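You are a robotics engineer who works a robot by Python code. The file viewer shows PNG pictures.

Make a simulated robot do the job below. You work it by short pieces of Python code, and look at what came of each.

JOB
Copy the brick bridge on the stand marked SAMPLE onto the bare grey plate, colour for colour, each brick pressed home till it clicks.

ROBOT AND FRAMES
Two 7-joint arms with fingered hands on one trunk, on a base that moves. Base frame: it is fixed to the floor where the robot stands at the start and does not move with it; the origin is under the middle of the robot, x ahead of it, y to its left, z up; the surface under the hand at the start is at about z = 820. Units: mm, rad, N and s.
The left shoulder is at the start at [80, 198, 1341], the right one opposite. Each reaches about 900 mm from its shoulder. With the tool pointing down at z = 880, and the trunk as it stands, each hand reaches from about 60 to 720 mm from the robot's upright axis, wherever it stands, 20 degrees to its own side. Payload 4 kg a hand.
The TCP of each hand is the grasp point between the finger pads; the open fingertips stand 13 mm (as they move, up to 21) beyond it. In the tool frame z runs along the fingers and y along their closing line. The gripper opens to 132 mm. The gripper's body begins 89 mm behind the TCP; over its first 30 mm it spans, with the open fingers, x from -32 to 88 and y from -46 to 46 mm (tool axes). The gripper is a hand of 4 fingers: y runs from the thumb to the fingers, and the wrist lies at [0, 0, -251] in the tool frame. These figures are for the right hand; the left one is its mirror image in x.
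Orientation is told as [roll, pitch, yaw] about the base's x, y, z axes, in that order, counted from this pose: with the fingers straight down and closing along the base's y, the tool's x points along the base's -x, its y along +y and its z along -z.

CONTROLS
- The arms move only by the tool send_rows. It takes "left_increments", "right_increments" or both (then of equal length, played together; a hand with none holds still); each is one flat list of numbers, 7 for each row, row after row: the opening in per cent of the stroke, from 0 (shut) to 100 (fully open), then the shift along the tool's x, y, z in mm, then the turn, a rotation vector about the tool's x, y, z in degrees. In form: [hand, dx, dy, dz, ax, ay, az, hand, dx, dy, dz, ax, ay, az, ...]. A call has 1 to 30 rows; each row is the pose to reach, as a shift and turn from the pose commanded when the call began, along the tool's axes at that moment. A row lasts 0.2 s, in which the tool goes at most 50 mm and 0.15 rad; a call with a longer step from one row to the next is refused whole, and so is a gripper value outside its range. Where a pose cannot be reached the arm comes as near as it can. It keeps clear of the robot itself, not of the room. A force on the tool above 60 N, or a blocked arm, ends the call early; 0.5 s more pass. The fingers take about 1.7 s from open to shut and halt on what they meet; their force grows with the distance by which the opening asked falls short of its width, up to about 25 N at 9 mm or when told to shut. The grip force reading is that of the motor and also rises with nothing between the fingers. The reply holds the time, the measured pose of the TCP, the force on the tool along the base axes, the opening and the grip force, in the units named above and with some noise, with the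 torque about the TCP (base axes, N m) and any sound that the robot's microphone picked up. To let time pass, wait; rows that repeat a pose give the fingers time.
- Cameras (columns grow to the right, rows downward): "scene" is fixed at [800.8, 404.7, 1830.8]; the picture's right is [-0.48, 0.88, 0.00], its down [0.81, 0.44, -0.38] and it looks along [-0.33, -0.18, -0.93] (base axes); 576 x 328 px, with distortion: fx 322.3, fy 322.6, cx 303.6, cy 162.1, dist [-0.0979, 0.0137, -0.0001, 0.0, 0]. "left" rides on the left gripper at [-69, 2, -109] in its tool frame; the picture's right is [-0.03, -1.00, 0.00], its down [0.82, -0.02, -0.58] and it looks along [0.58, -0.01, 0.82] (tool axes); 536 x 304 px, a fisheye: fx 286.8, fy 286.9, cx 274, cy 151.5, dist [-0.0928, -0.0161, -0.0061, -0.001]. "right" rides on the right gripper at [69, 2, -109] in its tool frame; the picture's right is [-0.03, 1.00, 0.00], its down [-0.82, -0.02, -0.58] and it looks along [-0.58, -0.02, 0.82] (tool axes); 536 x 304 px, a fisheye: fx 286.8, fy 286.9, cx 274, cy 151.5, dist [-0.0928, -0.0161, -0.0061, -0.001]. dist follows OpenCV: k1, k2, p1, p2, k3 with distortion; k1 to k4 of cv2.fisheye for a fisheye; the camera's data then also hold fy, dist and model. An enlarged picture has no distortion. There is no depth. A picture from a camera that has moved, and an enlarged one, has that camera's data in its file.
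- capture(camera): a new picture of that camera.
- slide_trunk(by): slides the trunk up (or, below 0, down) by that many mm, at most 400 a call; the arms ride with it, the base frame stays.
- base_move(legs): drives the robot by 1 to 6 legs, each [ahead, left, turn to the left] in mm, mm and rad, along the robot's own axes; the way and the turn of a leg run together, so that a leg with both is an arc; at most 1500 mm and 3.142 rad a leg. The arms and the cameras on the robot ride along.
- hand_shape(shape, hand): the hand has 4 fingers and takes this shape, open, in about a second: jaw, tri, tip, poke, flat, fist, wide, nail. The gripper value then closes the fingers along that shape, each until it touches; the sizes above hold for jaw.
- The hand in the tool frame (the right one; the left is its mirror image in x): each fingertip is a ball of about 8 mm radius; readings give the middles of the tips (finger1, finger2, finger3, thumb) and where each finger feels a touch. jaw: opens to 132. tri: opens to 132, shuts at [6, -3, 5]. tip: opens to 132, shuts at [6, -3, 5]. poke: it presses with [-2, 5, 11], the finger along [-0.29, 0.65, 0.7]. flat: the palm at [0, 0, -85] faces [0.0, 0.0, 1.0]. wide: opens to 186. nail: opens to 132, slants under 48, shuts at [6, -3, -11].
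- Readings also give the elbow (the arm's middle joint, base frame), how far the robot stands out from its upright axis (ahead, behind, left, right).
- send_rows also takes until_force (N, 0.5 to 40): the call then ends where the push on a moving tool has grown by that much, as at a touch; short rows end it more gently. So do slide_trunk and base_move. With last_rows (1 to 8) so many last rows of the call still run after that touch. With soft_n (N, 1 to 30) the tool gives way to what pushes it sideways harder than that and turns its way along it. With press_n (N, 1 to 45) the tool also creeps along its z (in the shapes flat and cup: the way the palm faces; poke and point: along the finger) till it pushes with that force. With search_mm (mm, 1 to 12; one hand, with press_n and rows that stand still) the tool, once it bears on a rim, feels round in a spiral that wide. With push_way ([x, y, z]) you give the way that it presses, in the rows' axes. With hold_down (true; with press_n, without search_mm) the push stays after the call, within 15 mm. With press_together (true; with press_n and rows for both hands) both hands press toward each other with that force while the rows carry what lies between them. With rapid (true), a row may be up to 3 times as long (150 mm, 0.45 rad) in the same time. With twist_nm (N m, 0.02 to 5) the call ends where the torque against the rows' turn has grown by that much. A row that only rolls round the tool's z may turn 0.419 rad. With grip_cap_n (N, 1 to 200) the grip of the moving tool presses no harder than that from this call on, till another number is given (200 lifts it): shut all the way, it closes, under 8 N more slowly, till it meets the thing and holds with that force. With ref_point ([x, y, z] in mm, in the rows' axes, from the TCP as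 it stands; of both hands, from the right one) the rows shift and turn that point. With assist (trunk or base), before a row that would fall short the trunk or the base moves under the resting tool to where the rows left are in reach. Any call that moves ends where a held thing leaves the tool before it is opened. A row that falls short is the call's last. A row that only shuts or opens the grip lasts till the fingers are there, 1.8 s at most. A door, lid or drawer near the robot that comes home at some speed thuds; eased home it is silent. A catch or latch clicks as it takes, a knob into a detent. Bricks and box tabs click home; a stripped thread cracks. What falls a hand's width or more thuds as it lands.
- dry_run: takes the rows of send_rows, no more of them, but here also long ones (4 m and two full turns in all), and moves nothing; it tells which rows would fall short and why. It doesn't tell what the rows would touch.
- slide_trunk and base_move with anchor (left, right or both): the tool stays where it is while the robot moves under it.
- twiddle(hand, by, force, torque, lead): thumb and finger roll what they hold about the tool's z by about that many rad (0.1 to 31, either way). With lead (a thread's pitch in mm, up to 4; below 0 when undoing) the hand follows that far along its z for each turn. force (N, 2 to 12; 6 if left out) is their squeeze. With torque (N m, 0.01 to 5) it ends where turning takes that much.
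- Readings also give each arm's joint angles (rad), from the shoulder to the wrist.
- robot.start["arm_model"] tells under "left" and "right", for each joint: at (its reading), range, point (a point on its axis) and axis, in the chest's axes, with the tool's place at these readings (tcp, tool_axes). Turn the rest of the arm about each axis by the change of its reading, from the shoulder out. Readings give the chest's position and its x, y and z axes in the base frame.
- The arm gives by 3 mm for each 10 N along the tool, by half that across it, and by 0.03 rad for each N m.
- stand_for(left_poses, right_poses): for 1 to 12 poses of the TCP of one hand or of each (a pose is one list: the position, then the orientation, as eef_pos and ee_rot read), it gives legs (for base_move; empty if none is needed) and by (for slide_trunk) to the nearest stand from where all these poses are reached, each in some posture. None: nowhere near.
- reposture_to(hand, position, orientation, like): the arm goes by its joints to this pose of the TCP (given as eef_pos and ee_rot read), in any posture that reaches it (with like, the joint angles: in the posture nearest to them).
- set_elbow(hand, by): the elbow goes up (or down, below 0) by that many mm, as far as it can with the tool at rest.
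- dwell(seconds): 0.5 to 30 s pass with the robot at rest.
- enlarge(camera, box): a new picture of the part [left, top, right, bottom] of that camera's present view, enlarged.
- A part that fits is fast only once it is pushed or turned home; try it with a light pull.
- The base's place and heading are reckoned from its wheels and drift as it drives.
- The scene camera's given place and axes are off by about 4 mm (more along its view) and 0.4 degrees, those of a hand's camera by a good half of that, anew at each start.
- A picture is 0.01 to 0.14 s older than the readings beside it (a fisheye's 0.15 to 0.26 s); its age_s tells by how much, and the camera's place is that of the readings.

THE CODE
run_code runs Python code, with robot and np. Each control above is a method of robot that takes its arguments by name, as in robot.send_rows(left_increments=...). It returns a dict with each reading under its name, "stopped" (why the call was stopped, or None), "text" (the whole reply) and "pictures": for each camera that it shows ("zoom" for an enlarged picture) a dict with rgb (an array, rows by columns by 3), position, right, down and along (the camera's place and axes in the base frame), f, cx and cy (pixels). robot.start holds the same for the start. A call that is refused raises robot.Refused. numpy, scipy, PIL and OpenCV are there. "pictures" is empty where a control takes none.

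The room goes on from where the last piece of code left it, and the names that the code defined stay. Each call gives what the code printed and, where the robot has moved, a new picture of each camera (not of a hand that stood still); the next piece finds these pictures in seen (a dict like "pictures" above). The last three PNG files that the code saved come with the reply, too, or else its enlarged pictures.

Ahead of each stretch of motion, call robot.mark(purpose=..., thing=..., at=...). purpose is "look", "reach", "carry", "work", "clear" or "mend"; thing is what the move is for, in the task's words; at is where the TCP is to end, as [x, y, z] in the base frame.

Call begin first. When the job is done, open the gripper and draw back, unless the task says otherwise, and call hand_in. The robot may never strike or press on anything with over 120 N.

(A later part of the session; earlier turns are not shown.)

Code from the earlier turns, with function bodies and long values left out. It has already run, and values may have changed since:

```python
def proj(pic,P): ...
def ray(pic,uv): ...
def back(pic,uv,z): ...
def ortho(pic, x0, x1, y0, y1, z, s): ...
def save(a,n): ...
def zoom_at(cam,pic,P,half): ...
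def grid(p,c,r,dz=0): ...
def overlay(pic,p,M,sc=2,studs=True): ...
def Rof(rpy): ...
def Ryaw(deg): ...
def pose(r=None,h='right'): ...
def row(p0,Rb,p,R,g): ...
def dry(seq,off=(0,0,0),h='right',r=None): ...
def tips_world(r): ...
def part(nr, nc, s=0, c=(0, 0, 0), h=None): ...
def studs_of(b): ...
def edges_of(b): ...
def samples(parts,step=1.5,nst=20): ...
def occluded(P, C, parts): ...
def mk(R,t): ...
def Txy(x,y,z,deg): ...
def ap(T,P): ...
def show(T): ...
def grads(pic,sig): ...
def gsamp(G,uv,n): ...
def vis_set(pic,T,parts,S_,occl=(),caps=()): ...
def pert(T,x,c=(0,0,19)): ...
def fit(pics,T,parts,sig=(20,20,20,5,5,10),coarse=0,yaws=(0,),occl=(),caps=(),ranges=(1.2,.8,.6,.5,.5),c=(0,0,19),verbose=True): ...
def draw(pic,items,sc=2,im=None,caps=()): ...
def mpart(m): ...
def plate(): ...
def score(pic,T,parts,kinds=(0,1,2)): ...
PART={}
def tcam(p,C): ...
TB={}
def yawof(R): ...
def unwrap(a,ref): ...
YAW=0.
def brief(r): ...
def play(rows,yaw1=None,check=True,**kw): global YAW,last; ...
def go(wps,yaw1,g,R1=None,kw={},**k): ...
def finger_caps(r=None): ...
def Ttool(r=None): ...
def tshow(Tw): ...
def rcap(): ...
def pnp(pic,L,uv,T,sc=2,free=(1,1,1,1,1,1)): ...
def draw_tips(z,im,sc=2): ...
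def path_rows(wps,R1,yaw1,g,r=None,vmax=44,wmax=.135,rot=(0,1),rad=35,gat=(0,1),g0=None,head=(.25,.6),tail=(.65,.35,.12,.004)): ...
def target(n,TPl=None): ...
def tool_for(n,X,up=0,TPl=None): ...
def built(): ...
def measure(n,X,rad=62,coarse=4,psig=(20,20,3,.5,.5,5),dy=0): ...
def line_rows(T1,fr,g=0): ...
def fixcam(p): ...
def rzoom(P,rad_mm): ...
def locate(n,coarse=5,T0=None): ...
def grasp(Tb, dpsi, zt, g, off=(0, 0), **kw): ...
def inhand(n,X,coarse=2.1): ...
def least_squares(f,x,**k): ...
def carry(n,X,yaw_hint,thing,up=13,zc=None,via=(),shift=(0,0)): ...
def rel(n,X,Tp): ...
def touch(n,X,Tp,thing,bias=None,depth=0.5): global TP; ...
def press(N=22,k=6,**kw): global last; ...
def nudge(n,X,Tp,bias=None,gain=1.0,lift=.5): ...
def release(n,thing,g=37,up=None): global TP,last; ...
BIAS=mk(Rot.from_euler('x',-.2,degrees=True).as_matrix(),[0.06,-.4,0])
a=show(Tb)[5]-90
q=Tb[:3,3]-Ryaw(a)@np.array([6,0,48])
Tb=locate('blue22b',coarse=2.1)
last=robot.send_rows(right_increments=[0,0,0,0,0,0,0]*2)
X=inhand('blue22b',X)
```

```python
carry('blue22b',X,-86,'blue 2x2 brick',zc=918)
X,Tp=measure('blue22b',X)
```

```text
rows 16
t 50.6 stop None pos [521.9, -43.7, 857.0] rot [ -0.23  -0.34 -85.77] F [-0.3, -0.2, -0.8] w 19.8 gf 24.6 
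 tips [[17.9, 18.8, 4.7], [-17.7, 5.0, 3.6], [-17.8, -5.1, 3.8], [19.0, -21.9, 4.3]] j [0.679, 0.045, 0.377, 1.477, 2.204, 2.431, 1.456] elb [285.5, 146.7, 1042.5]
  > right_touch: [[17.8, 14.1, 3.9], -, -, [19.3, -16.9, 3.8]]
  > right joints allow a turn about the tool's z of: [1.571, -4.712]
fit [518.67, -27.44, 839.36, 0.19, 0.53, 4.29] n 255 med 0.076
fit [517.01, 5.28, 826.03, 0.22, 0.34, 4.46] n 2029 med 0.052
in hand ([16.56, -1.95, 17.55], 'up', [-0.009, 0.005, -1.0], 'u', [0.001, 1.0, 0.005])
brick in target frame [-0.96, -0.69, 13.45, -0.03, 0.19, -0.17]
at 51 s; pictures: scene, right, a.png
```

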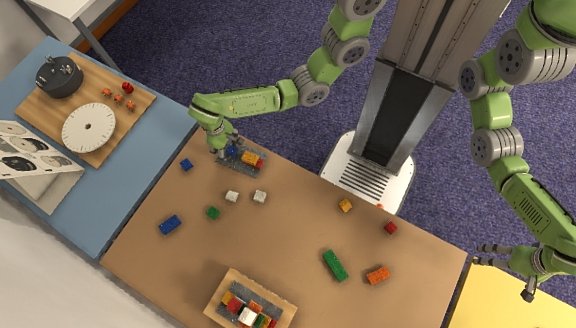

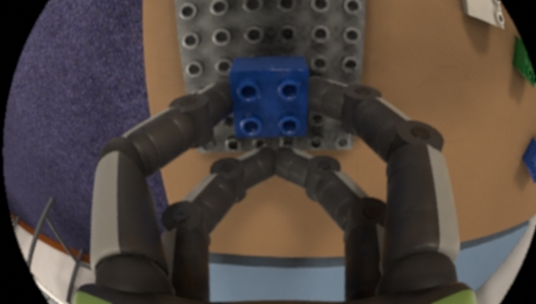

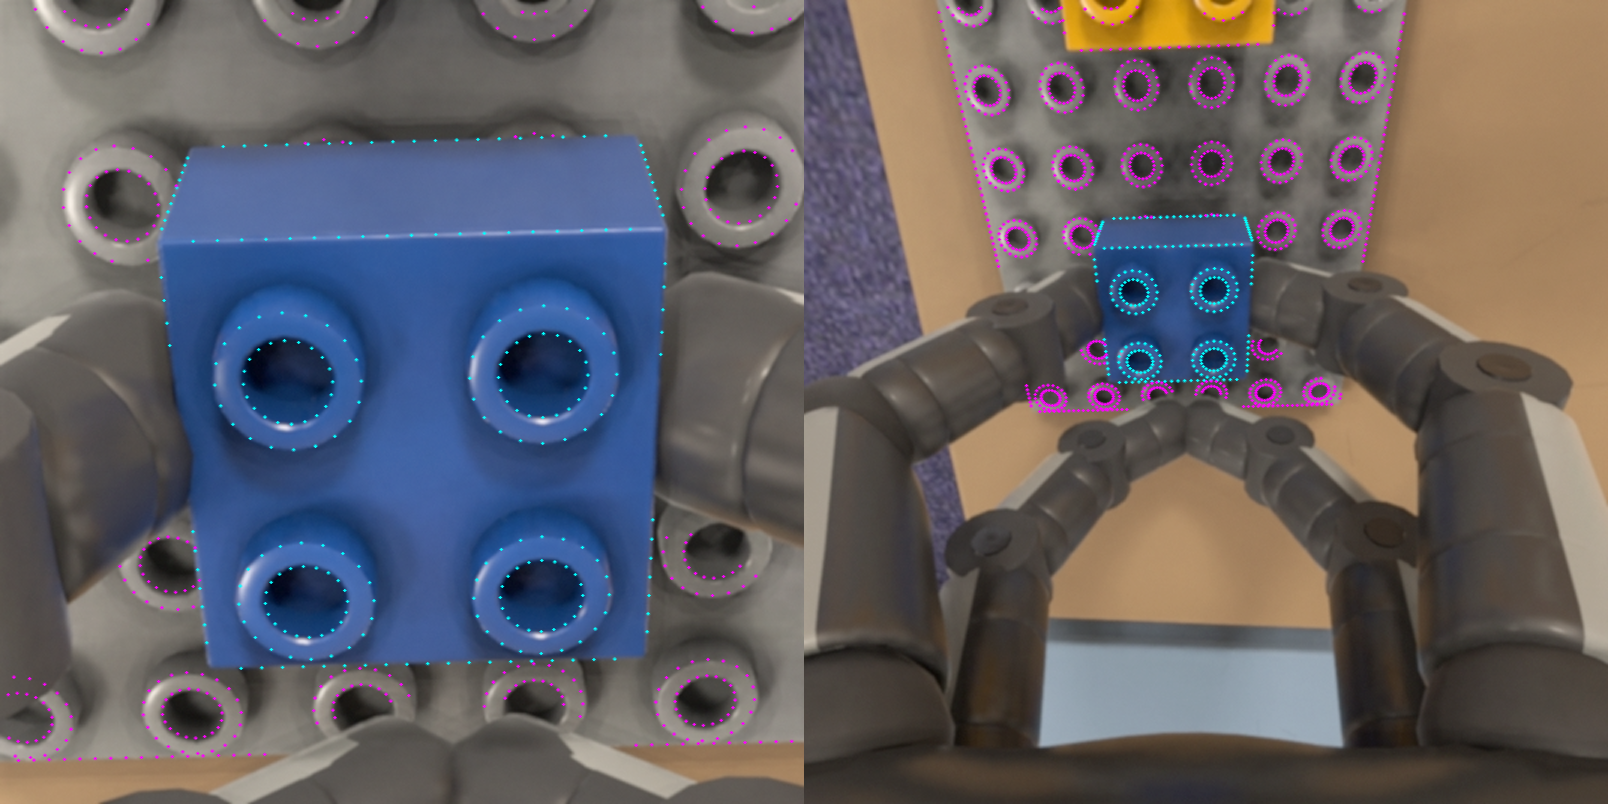

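```python
def aligned(e,tol=.7): return abs(e[0]-BIAS[0,3])<tol and abs(e[1]-BIAS[1,3])<tol and e[2]<3.75
def seat(n,X,Tp,thing,N=22,bias=None):
    touch(n,X,Tp,thing,bias=bias); X,Tp=measure(n,X,coarse=2.1); e=rel(n,X,Tp)
    if not aligned(e) and max(abs(e[:2]))<2.5 and 2<e[2]<5.5:
        nudge(n,X,Tp); X,Tp=measure(n,X,coarse=2.1); e=rel(n,X,Tp)
    ok=False
    if aligned(e) and e[2]>1.5:
        ok=press(N); X,Tp=measure(n,X,coarse=2.1)
    print('CLICK' if ok else 'no click yet'); return X,Tp
X,Tp=seat('blue22b',X,Tp,'blue 2x2 brick',N=18)
```

```text
t 52.6 stop stopped in row 7 (right hand): the force on the tool changed by as much as was asked; the commanded pose now lies on the row's line, as far along as the tool got pos [522.3, -42.6, 846.2] rot [  0.    -0.63 -85.66] F [0.6, -1.2, -0.7] w 19.8 gf 24.9 
 tips [[17.4, 18.7, 3.9], [-17.7, 5.0, 3.6], [-17.8, -5.1, 3.8], [19.0, -21.9, 4.3]] j [0.674, 0.052, 0.344, 1.477, 2.244, 2.37, 1.501] elb [282.2, 146.9, 1042.8]
  > right_touch: [[18.2, 13.7, 4.1], -, -, [19.1, -16.8, 3.6]]
  > right joints allow a turn about the tool's z of: [1.571, -4.712]
  > stopped in row 7 (right hand): the force on the tool changed by as much as was asked; the commanded pose now lies on the row's line, as far along as the tool got
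fit [519.05, -26.4, 828.61, -0.16, 0.29, 4.36] n 256 med 0.075
fit [516.42, 5.77, 825.61, 0.17, 0.23, 4.48] n 1878 med 0.074
in hand ([16.59, -2.02, 17.41], 'up', [-0.008, 0.005, -1.0], 'u', [0.0, 1.0, 0.005])
brick in target frame [0.09, -0.26, 3.1, -0.33, 0.06, -0.12]
t 53.9 stop None pos [522.4, -42.7, 843.8] rot [  0.17  -0.8  -85.54] F [-2.2, 0.5, 17.2] w 20.7 gf 25.4 
 tips [[17.4, 18.7, 3.9], [-17.7, 5.0, 3.6], [-17.8, -5.1, 3.8], [19.0, -21.9, 4.3]] j [0.674, 0.066, 0.326, 1.464, 2.262, 2.344, 1.52] elb [288.2, 147.2, 1040.9]
  > right_mean force: [-2.12, 0.6, 12.84]
  > right_touch: [[18.4, 13.8, 3.6], -, -, [19.8, -19.4, 5.1]]
  > right joints allow a turn about the tool's z of: [1.396, -4.712]
fit [518.94, -26.68, 827.15, -1.41, 0.19, 4.41] n 259 med 0.073
fit [516.4, 5.53, 825.83, 0.28, 0.18, 4.46] n 1816 med 0.074
in hand ([16.47, -2.25, 16.42], 'up', [0.011, 0.006, -1.0], 'u', [-0.001, 1.0, 0.006])
brick in target frame [0.03, -0.31, 1.48, -1.69, 0.0, -0.05]
no click yet
at 54 s; pictures: scene, right, a.png
```

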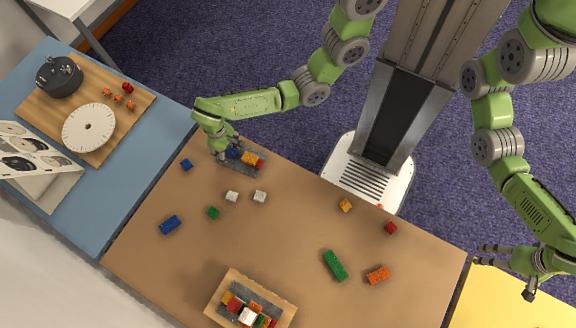

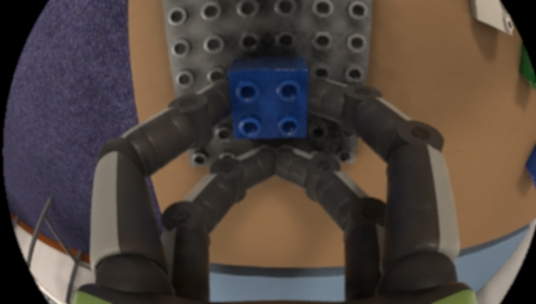

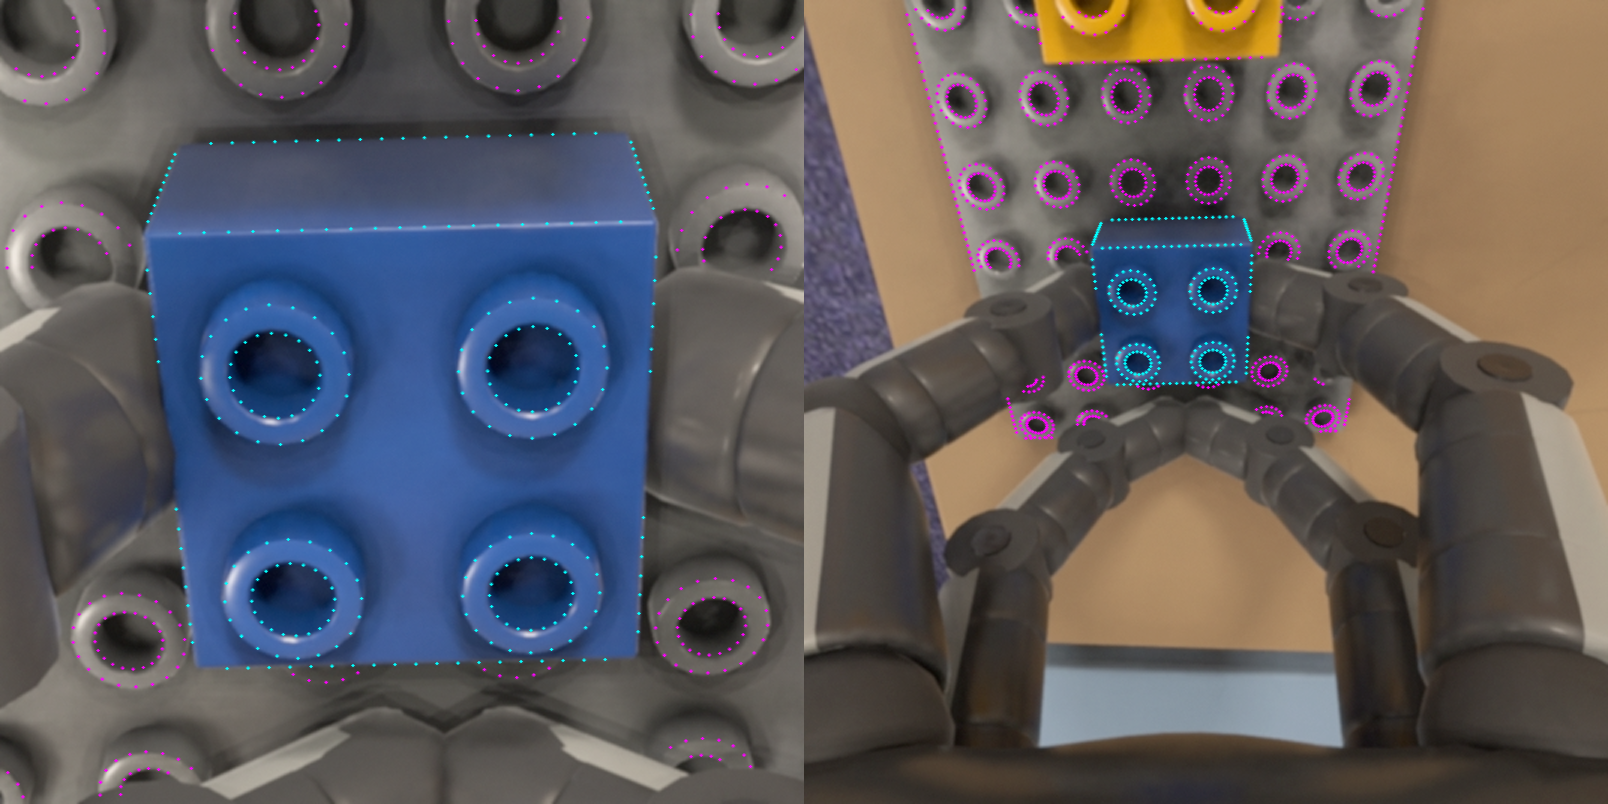

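```python
ok=press(25,k=4); X,Tp=measure('blue22b',X,coarse=2.1)
```

```text
t 54.9 stop None pos [522.7, -42.7, 843.5] rot [  0.17  -0.92 -85.54] F [-4.3, 0.7, 25.3] w 21.1 gf 24.4 
 tips [[17.8, 17.4, 3.4], [-17.7, 4.1, 4.1], [-17.8, -5.1, 3.8], [18.9, -21.5, 2.8]] j [0.672, 0.072, 0.321, 1.459, 2.265, 2.339, 1.524] elb [287.5, 148.6, 1042.5]
  > right_mean force: [-3.64, 0.85, 23.65]
  > right_touch: [[18.4, 13.9, 4.3], -, -, [20.2, -20.1, 6.1]]
  > right joints allow a turn about the tool's z of: [1.396, -4.712]
fit [519.02, -26.68, 827.24, -1.45, 0.35, 4.37] n 255 med 0.073
fit [516.46, 5.51, 825.8, 0.23, 0.18, 4.42] n 1808 med 0.074
in hand ([16.52, -2.47, 15.99], 'up', [0.009, 0.009, -1.0], 'u', [-0.001, 1.0, 0.009])
brick in target frame [0.07, -0.29, 1.56, -1.67, 0.17, -0.05]
at 55 s; pictures: scene, a.png
```

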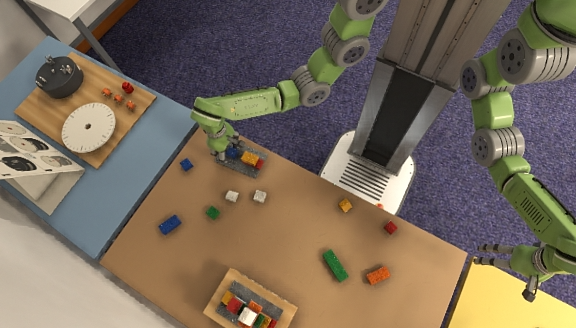

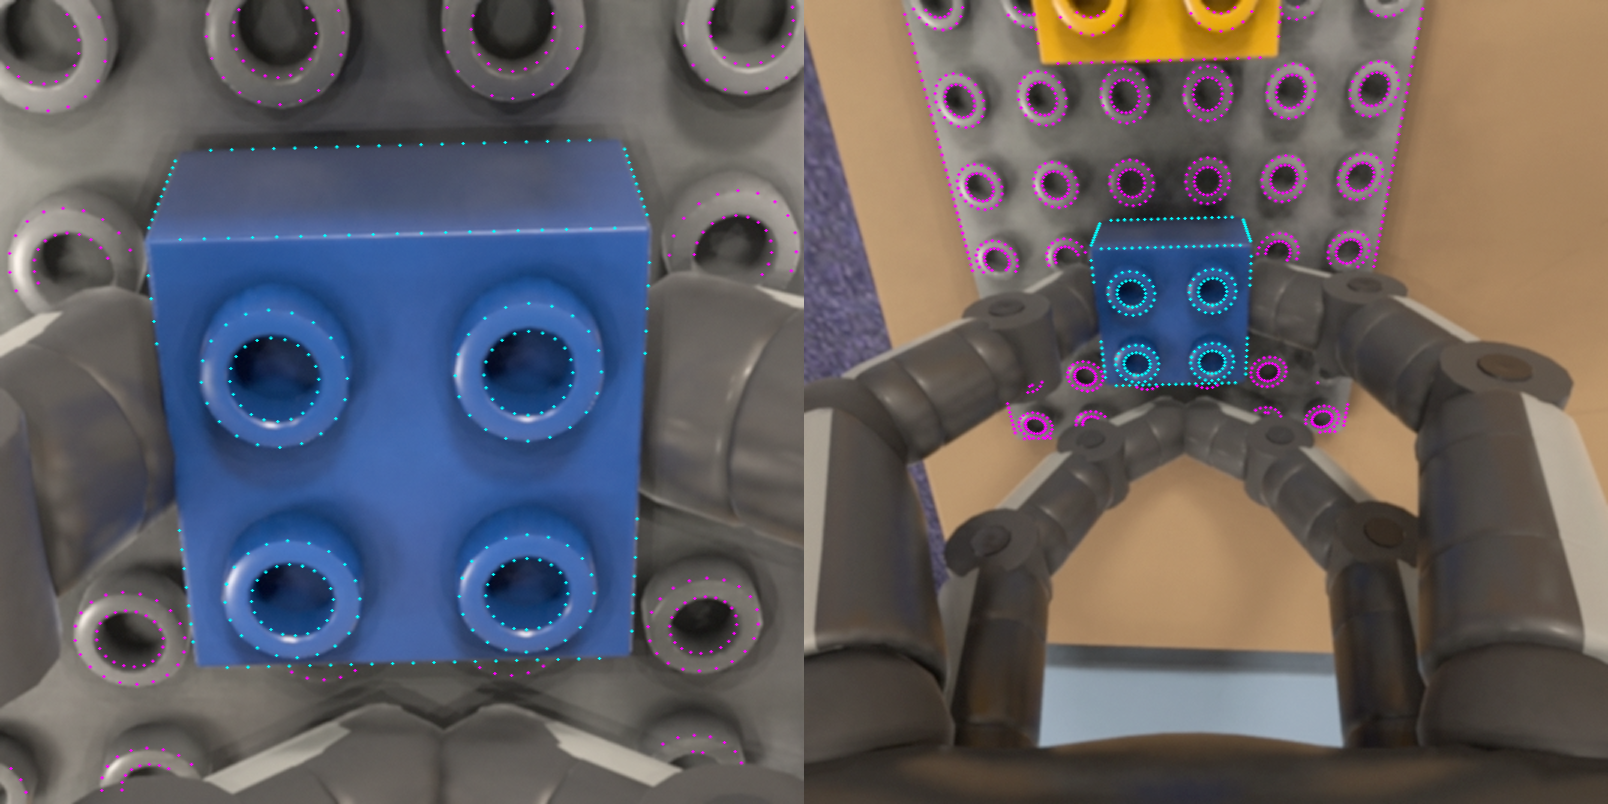

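```python
robot.mark(purpose='mend',thing='blue 2x2 brick',at=[522.5,-42.7,848])
last=robot.send_rows(right_increments=[0,0,0,-7,0,0,0, 0,0,0,-12,0,0,0, 32,0,0,-12,0,0,0, 32,0,0,-15,0,0,0, 32,0,0,-16,0,0,0, 32,0,0,-16,0,0,0]); brief(last)
Tb=fit([rzoom(target('blue22b',Tp)[:3,3]+[0,0,15],28)],target('blue22b',Tp)@Txy(0,0,1.5,0),PART['blue22b'],coarse=2.1,sig=(5,5,3,5,5,5),caps=finger_caps()); X=np.linalg.inv(Ttool())@Tb
X,Tp=measure('blue22b',X,coarse=2.1)
```

```text
t 57.3 stop None pos [523.0, -44.1, 846.6] rot [  0.    -0.74 -85.66] F [0.7, -0.3, 0.2] w 42.5 gf 0.0 
 tips [[17.7, 28.9, 4.9], [-18.1, 29.5, 4.8], [-18.1, -28.5, 5.4], [19.0, -30.5, 5.2]] j [0.674, 0.056, 0.342, 1.473, 2.244, 2.368, 1.503] elb [285.7, 145.1, 1044.7]
  > right joints allow a turn about the tool's z of: [1.571, -4.712]
fit [519.55, -28.69, 827.12, -1.47, 0.55, 4.46] n 274 med 0.072
fit [519.6, -28.68, 827.15, -1.41, 0.45, 4.54] n 273 med 0.074
fit [516.98, 3.51, 825.8, 0.27, 0.22, 4.55] n 1995 med 0.074
in hand ([15.88, -2.22, 19.24], 'up', [0.012, 0.008, -1.0], 'u', [0.003, 1.0, 0.008])
brick in target frame [0.05, -0.29, 1.5, -1.68, 0.23, -0.01]
at 57 s; pictures: scene, right, a.png
```

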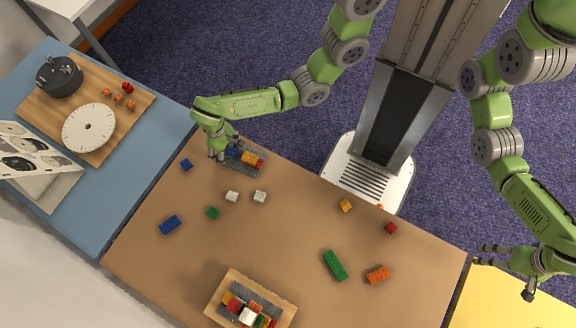

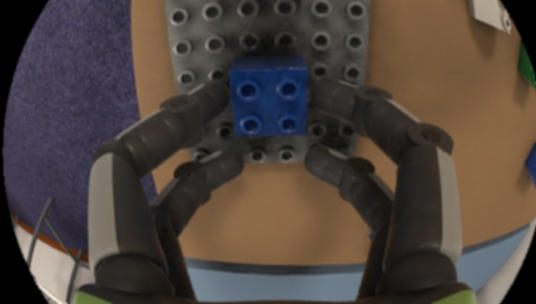

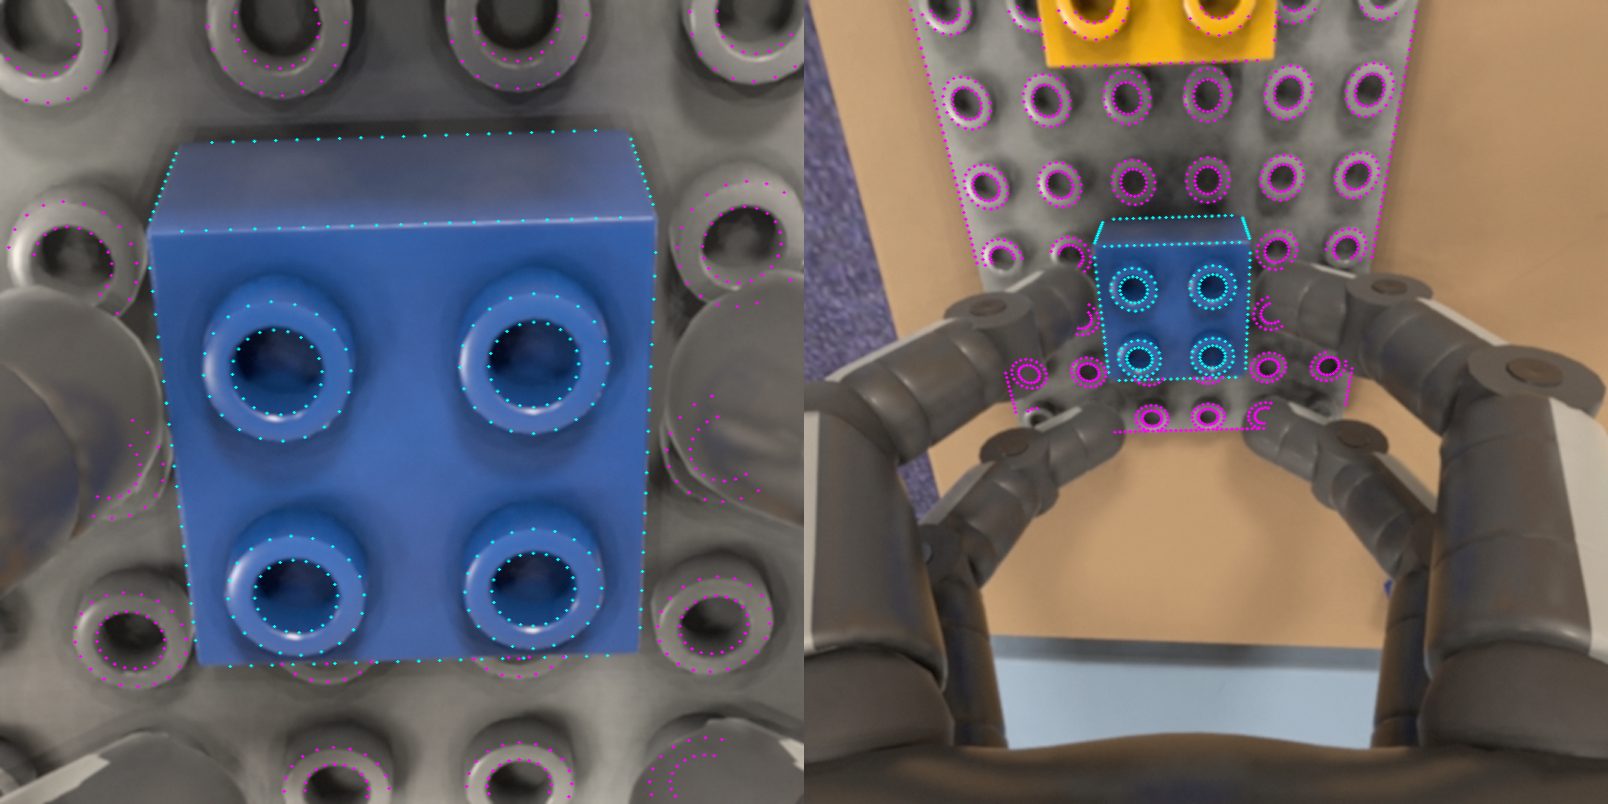

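```python
last=robot.send_rows(right_increments=[30,-3,0,-2.2,0,0,0, 0,-3,0,-2.2,0,0,0, 0,-3,0,-2.2,0,0,0, 0,-3,0,-2.2,0,0,0]); brief(last)
X=mk(np.eye(3),[3,0,1.5])@X
X,Tp=measure('blue22b',X,coarse=2.1)
if last['right_gripper_force']>20:
    robot.mark(purpose='work',thing='blue 2x2 brick',at=[522.5,-46,846])
    ok=press(24,k=6); X,Tp=measure('blue22b',X,coarse=2.1)
```

```text
t 59.0 stop None pos [524.2, -46.0, 849.7] rot [  0.    -0.74 -85.66] F [0.2, 1.1, -0.6] w 23.3 gf 0.1 
 tips [[18.0, 22.9, 4.8], [-18.4, 11.2, 4.8], [-18.5, -8.7, 4.9], [19.2, -24.4, 5.3]] j [0.679, 0.061, 0.347, 1.468, 2.239, 2.377, 1.492] elb [286.0, 145.5, 1041.3]
  > right_mean force: [-0.03, -0.08, 0.06]
  > right joints allow a turn about the tool's z of: [1.571, -4.712]
fit [521.34, -27.1, 827.43, -1.35, 0.45, 4.91] n 261 med 0.074
fit [518.51, 5.08, 826.19, 0.22, 0.23, 4.88] n 1977 med 0.073
in hand ([19.35, -1.42, 22.02], 'up', [0.011, 0.008, -1.0], 'u', [0.01, 1.0, 0.008])
brick in target frame [0.07, -0.3, 1.36, -1.56, 0.22, 0.03]
at 59 s; pictures: scene, right, a.png
```

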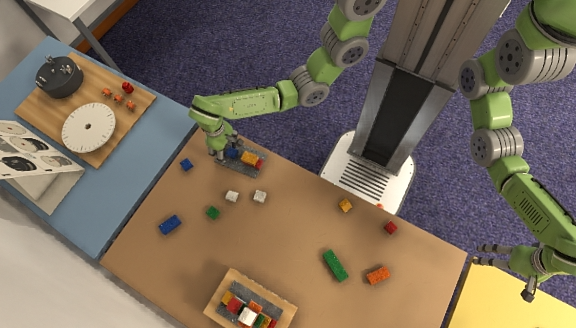

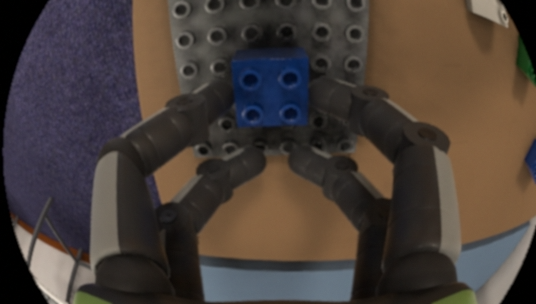

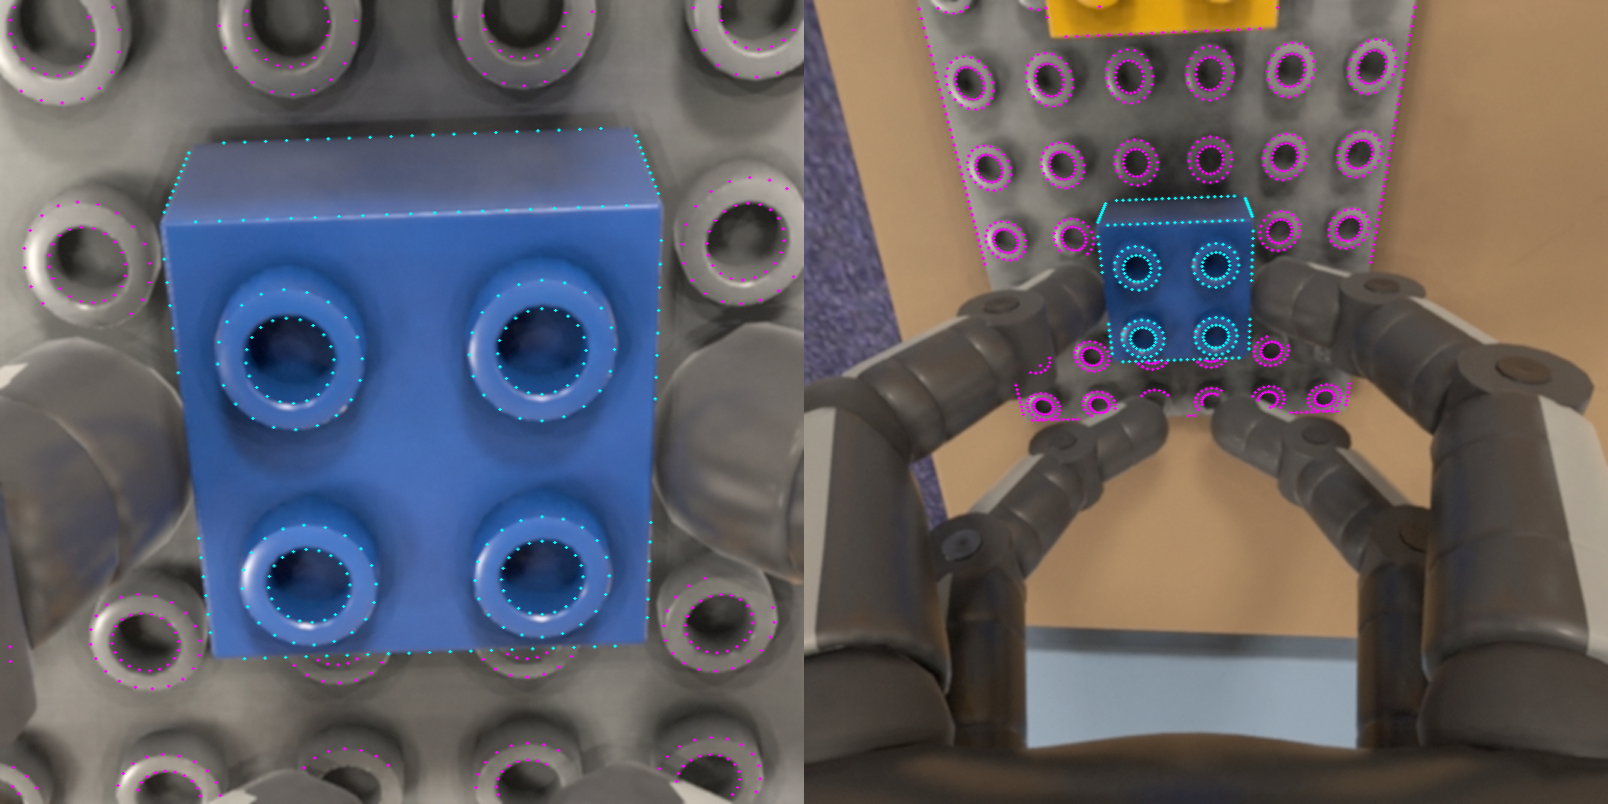

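```python
robot.mark(purpose='work',thing='blue 2x2 brick',at=[524,-46,846])
last=robot.send_rows(right_increments=[0,0,0,0,0,0,0]*2); brief(last)
if last['right_gripper_force']>20:
    ok=press(24,k=6); X,Tp=measure('blue22b',X,coarse=2.1)
```

```text
t 59.8 stop None pos [524.2, -46.1, 849.5] rot [  0.    -0.74 -85.66] F [-0.3, 0.4, 1.6] w 19.5 gf 25.3 
 tips [[17.5, 20.0, 4.2], [-18.5, 6.3, 3.8], [-18.0, -4.1, 4.0], [18.8, -21.5, 4.2]] j [0.679, 0.061, 0.347, 1.468, 2.239, 2.377, 1.492] elb [286.0, 145.5, 1041.3]
  > right_mean force: [0.03, -0.13, 0.06]
  > right_touch: [[17.8, 14.8, 4.3], -, -, [18.9, -15.4, 3.5]]
  > right joints allow a turn about the tool's z of: [1.571, -4.712]
t 61.2 stop None pos [523.3, -47.4, 844.3] rot [  0.29  -0.57 -85.66] F [-3.3, 0.1, 22.5] w 21.1 gf 25.4 
 tips [[17.9, 19.5, 2.8], [-18.1, 5.0, 4.4], [-18.0, -4.1, 4.0], [18.8, -21.5, 4.2]] j [0.684, 0.08, 0.323, 1.452, 2.272, 2.34, 1.515] elb [289.2, 145.3, 1043.3]
  > right_mean force: [-1.89, 0.0, 15.69]
  > right_touch: [[18.1, 15.4, 3.5], -, -, [18.2, -17.0, 4.7]]
  > right joints allow a turn about the tool's z of: [1.396, -4.712]
  > heard: click
fit [520.35, -28.12, 825.11, 0.02, 0.38, 4.79] n 253 med 0.074
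fit [517.6, 4.13, 825.69, 0.22, 0.29, 4.82] n 1910 med 0.074
in hand ([19.64, -1.57, 18.99], 'up', [-0.01, 0.012, -1.0], 'u', [0.008, 1.0, 0.012])
brick in target frame [0.04, -0.37, -0.46, -0.2, 0.09, -0.04]
at 61 s; pictures: scene, right, a.png
```

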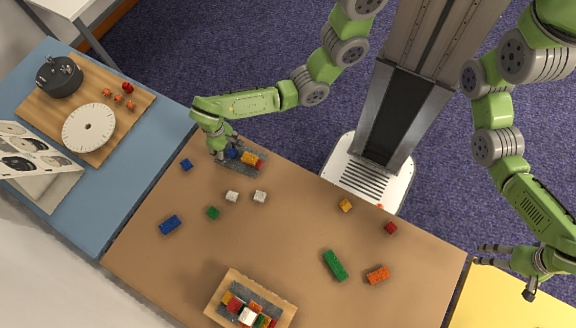

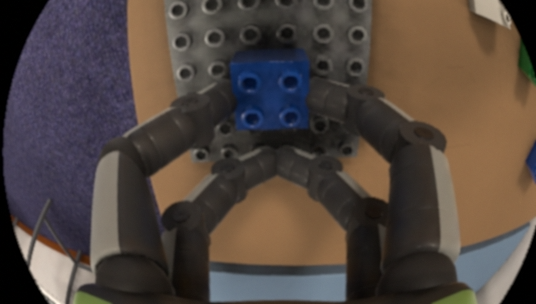

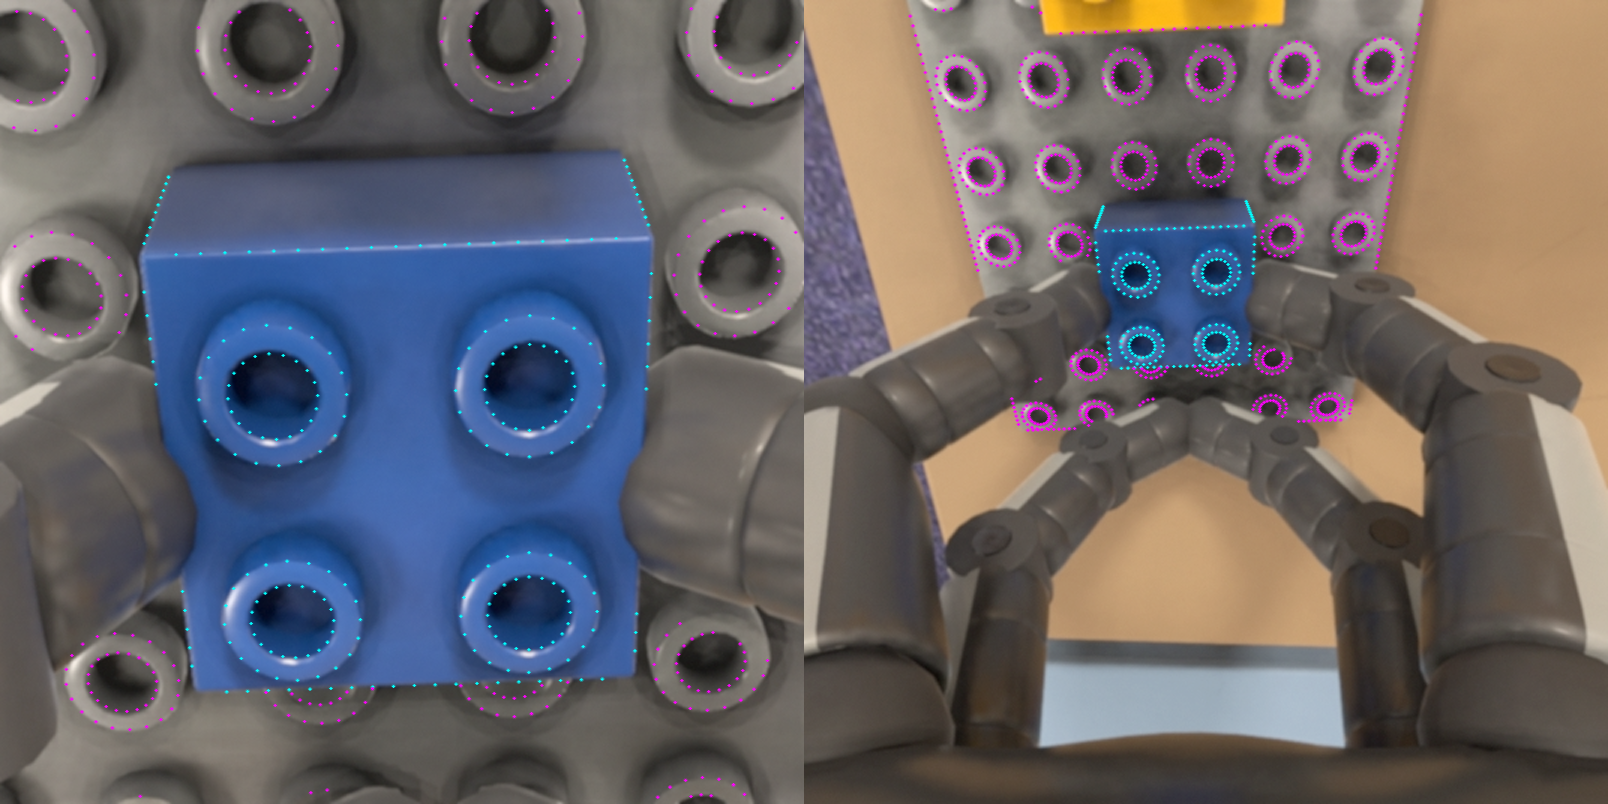

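```python
def reach(n,dpsi,yaw_hint,thing,off=(0,0),g=38,zc=905,zh=874,g0=37,via=()):
    T=TB[n]; a=unwrap(show(T)[5]+dpsi,yaw_hint); q=T[:3,3]-Ryaw(a)@np.array([off[0],off[1],0]); p=pose()[0]
    robot.mark(purpose='reach',thing=thing,at=[q[0],q[1],840])
    return go([[p[0],p[1],max(zc,p[2]+45)],*via,[q[0],q[1],max(zh+28,min(zc,915))],[q[0],q[1],zh]],a,g,g0=g0,rot=(.13,.9))
release('blue22b','blue 2x2 brick',up=11.3)
reach('yslope',-90,67,'yellow slope brick',off=(15,-1.5),zc=915)
Tb=locate('yslope')
```

```text
t 63.2 stop None pos [522.2, -45.8, 845.2] rot [  0.    -0.86 -85.83] F [0.3, 0.1, -0.3] w 49.0 gf 0.0 
 tips [[18.3, 32.7, 5.3], [-18.5, 31.9, 4.4], [-18.4, -31.7, 5.5], [19.3, -32.2, 5.0]] j [0.679, 0.063, 0.335, 1.466, 2.253, 2.356, 1.506] elb [284.1, 147.1, 1042.6]
  > right joints allow a turn about the tool's z of: [1.396, -4.712]
rows 28
t 69.8 stop None pos [505.7, 403.5, 874.3] rot [-0.4  -0.23 67.49] F [0.5, 0.0, -1.6] w 49.9 gf 0.1 
 tips [[18.3, 32.7, 5.3], [-18.1, 33.5, 5.0], [-18.2, -33.6, 4.7], [19.1, -32.5, 6.0]] j [-0.552, -0.333, 0.826, 1.408, 2.21, 2.428, 0.017] elb [248.2, 243.7, 1063.5]
  > right joints allow a turn about the tool's z of: [3.142, -3.316]
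fit [504.24, 392.35, 819.22, -0.17, 0.1, 157.12] n 212 med 0.051
moved by [ 0.7  1.4 -0.8] in tool ([11.08, -2.54, 55.06], 'up', [-0.001, -0.005, -1.0], 'u', [-0.007, 1.0, -0.005])
at 70 s; pictures: scene, right, a.png
```

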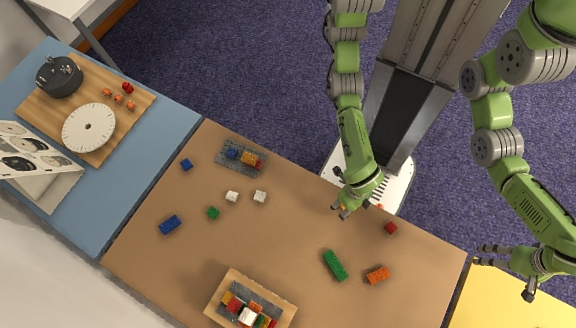

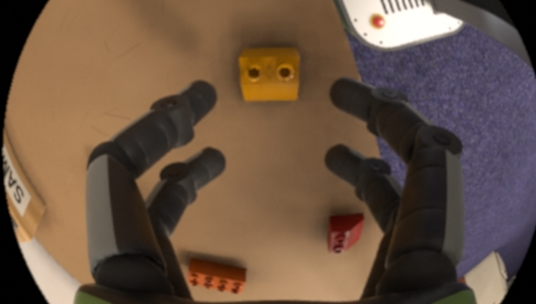

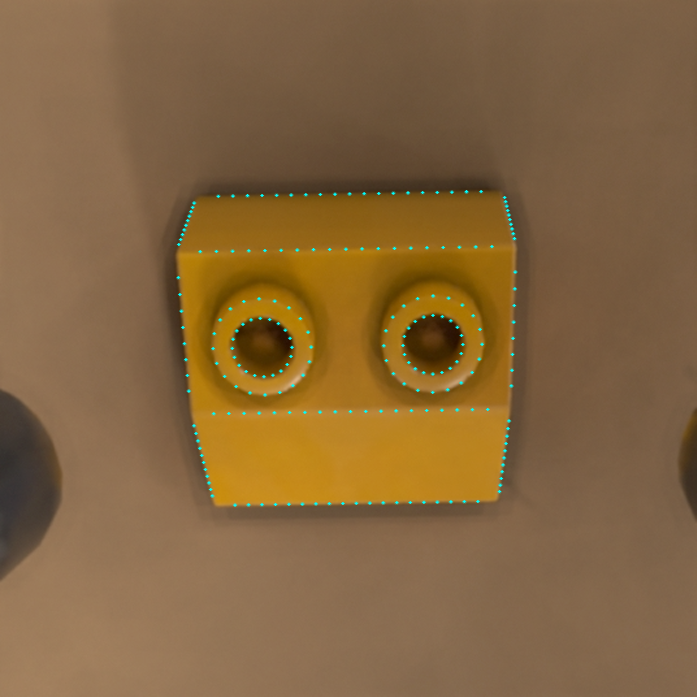

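```python
def grasp2(n,Tb,dpsi,zt,off,g=38,extra=3):
    global last
    a=unwrap(show(Tb)[5]+dpsi,YAW); R=Ryaw(a); q=Tb[:3,3]-R@np.array([off[0]+1,off[1],zt+.4])
    rows=line_rows(mk(R,q),[(.45,.17),(.9,.52),(1,.83),(1,.98),(1,1)],g); play(rows,a)
    X=inhand(n,np.linalg.inv(Ttool())@Tb); d=X[:3,3]-[off[0],off[1],zt]; print('correction',d.round(2))
    if np.abs(d).max()>4: raise RuntimeError('large correction')
    d=list(map(float,d)); rows=[g-8]+d+[0,0,0]+([0]+d+[0,0,0])*(1+extra)
    last=robot.send_rows(right_increments=rows); brief(last)
    X=mk(np.eye(3),-np.array(d))@X
    return inhand(n,X)
X=grasp2('yslope',Tb,-90,22.2,(15,-1.5),extra=4)
```

```text
t 70.9 stop None pos [510.8, 408.5, 840.9] rot [ 0.46  0.   66.92] F [0.7, 0.4, 0.0] w 49.9 gf 0.0 
 tips [[18.3, 32.7, 5.3], [-18.1, 33.5, 5.0], [-18.2, -33.6, 4.7], [19.1, -32.5, 6.0]] j [-0.552, -0.262, 0.705, 1.377, 2.306, 2.304, 0.115] elb [252.9, 247.3, 1051.1]
  > right joints allow a turn about the tool's z of: [2.967, -3.316]
fit [505.01, 392.43, 816.21, -0.33, 0.28, 157.06] n 211 med 0.052
in hand ([17.06, -1.17, 24.68], 'up', [0.006, 0.013, -1.0], 'u', [0.002, 1.0, 0.013])
correction [2.06 0.33 2.48]
t 73.2 stop None pos [511.4, 406.4, 839.5] rot [ 0.46  0.   66.92] F [-0.5, -0.2, 0.3] w 18.1 gf 15.6 
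 tips [[17.6, 23.1, 5.1], [-17.5, 4.6, 4.3], [-18.1, -5.2, 4.0], [18.9, -19.8, 4.6]] j [-0.548, -0.267, 0.7, 1.382, 2.313, 2.293, 0.119] elb [251.7, 247.7, 1050.5]
  > right_mean force: [0.13, -0.15, 0.23]
  > right_touch: [[18.3, 16.7, 4.2], -, -, [19.2, -14.2, 4.7]]
  > right joints allow a turn about the tool's z of: [2.967, -3.316]
fit [505.11, 393.03, 819.71, -0.22, -0.31, 157.17] n 198 med 0.051
in hand ([14.77, 0.39, 19.8], 'up', [0.004, 0.003, -1.0], 'u', [0.004, 1.0, 0.003])
at 73 s; pictures: scene, right, h.png
```

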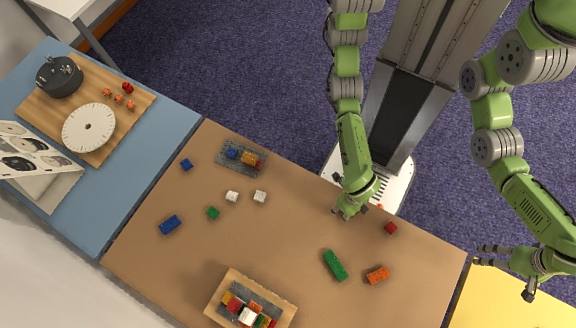

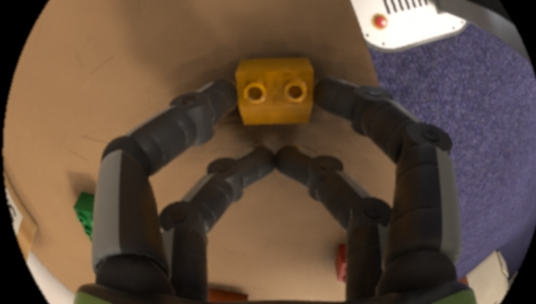

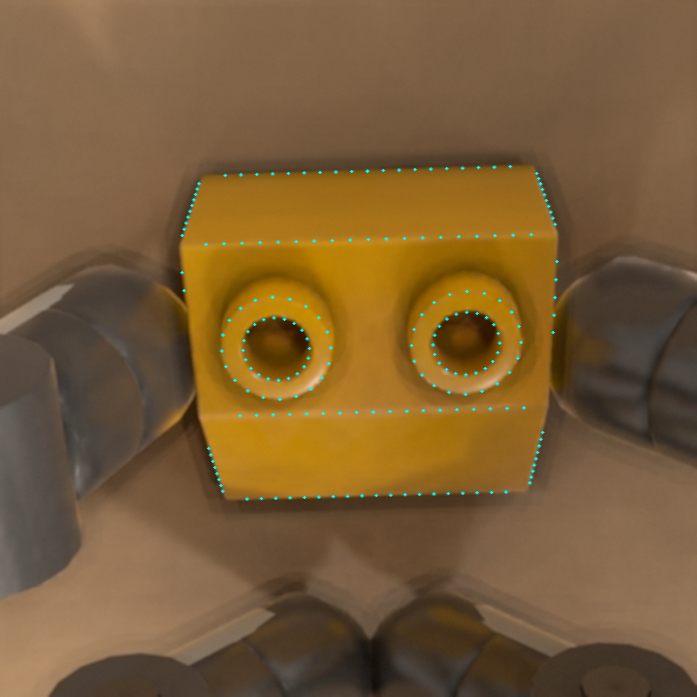

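```python
robot.mark(purpose='mend',thing='yellow slope brick',at=[511.4,406.4,842])
last=robot.send_rows(right_increments=[28,0,0,0,0,0,0, 28,0,.8,-2.5,0,0,0]+[0,0,.8,-2.5,0,0,0]*6); brief(last)
X=inhand('yslope',mk(np.eye(3),[0,-.8,2])@X)
```

```text
t 76.5 stop None pos [509.2, 407.3, 841.9] rot [ 0.46  0.   66.92] F [0.3, -0.2, 0.6] w 18.5 gf 25.2 
 tips [[17.8, 21.1, 4.0], [-17.5, 4.6, 4.3], [-18.1, -5.2, 4.0], [19.4, -20.3, 3.7]] j [-0.552, -0.272, 0.709, 1.386, 2.306, 2.304, 0.115] elb [250.4, 245.5, 1054.3]
  > right_mean force: [0.12, 0.07, -0.06]
  > right_touch: [[18.2, 17.3, 3.9], -, -, [19.1, -14.8, 4.2]]
  > right joints allow a turn about the tool's z of: [2.967, -3.316]
fit [502.81, 393.61, 819.94, -0.21, 0.26, 156.91] n 188 med 0.051
in hand ([15.1, 0.34, 21.96], 'up', [0.004, 0.013, -1.0], 'u', [-0.0, 1.0, 0.013])
at 76 s; pictures: scene, h.png
```

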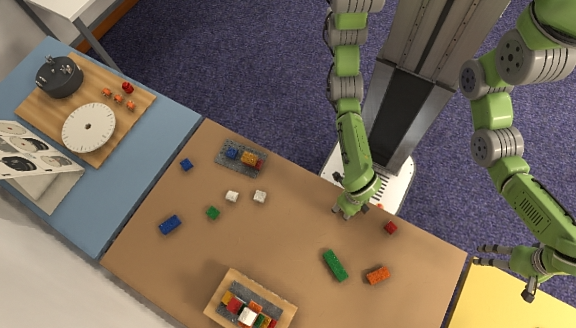

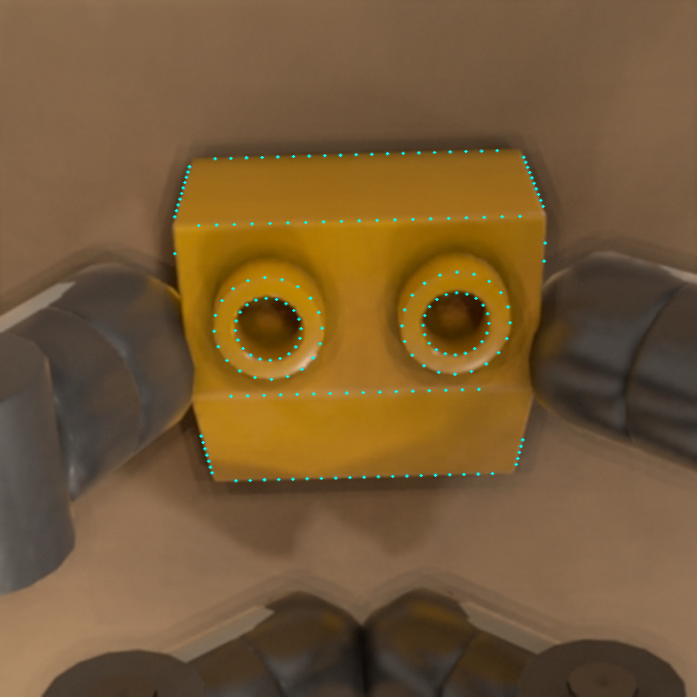

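```python
carry('yslope',X,-86,'yellow slope brick',zc=922,shift=(0,-5))
X,Tp=measure('yslope',X)
```

```text
rows 28
t 83.1 stop None pos [523.7, -78.1, 861.5] rot [  0.46   0.   -85.14] F [0.4, -0.1, -0.9] w 18.0 gf 25.1 
 tips [[17.8, 21.1, 4.0], [-17.5, 4.6, 4.3], [-18.1, -5.2, 4.0], [19.4, -20.3, 3.7]] j [0.747, 0.166, 0.283, 1.435, 2.243, 2.396, 1.408] elb [295.9, 124.9, 1051.5]
  > right_touch: [[18.0, 17.4, 4.3], -, -, [18.9, -14.2, 3.8]]
  > right joints allow a turn about the tool's z of: [1.571, -4.712]
fit [523.1, -63.01, 840.01, 0.14, -0.46, 4.62] n 189 med 0.074
fit [517.99, 7.03, 826.8, -0.01, 0.33, 5.18] n 1697 med 0.074
in hand ([15.09, 0.51, 21.5], 'up', [-0.002, 0.0, -1.0], 'u', [-0.004, 1.0, 0.0])
brick in target frame [-1.31, -6.21, 13.19, 0.15, -0.78, -0.57]
at 83 s; pictures: scene, right, a.png
```

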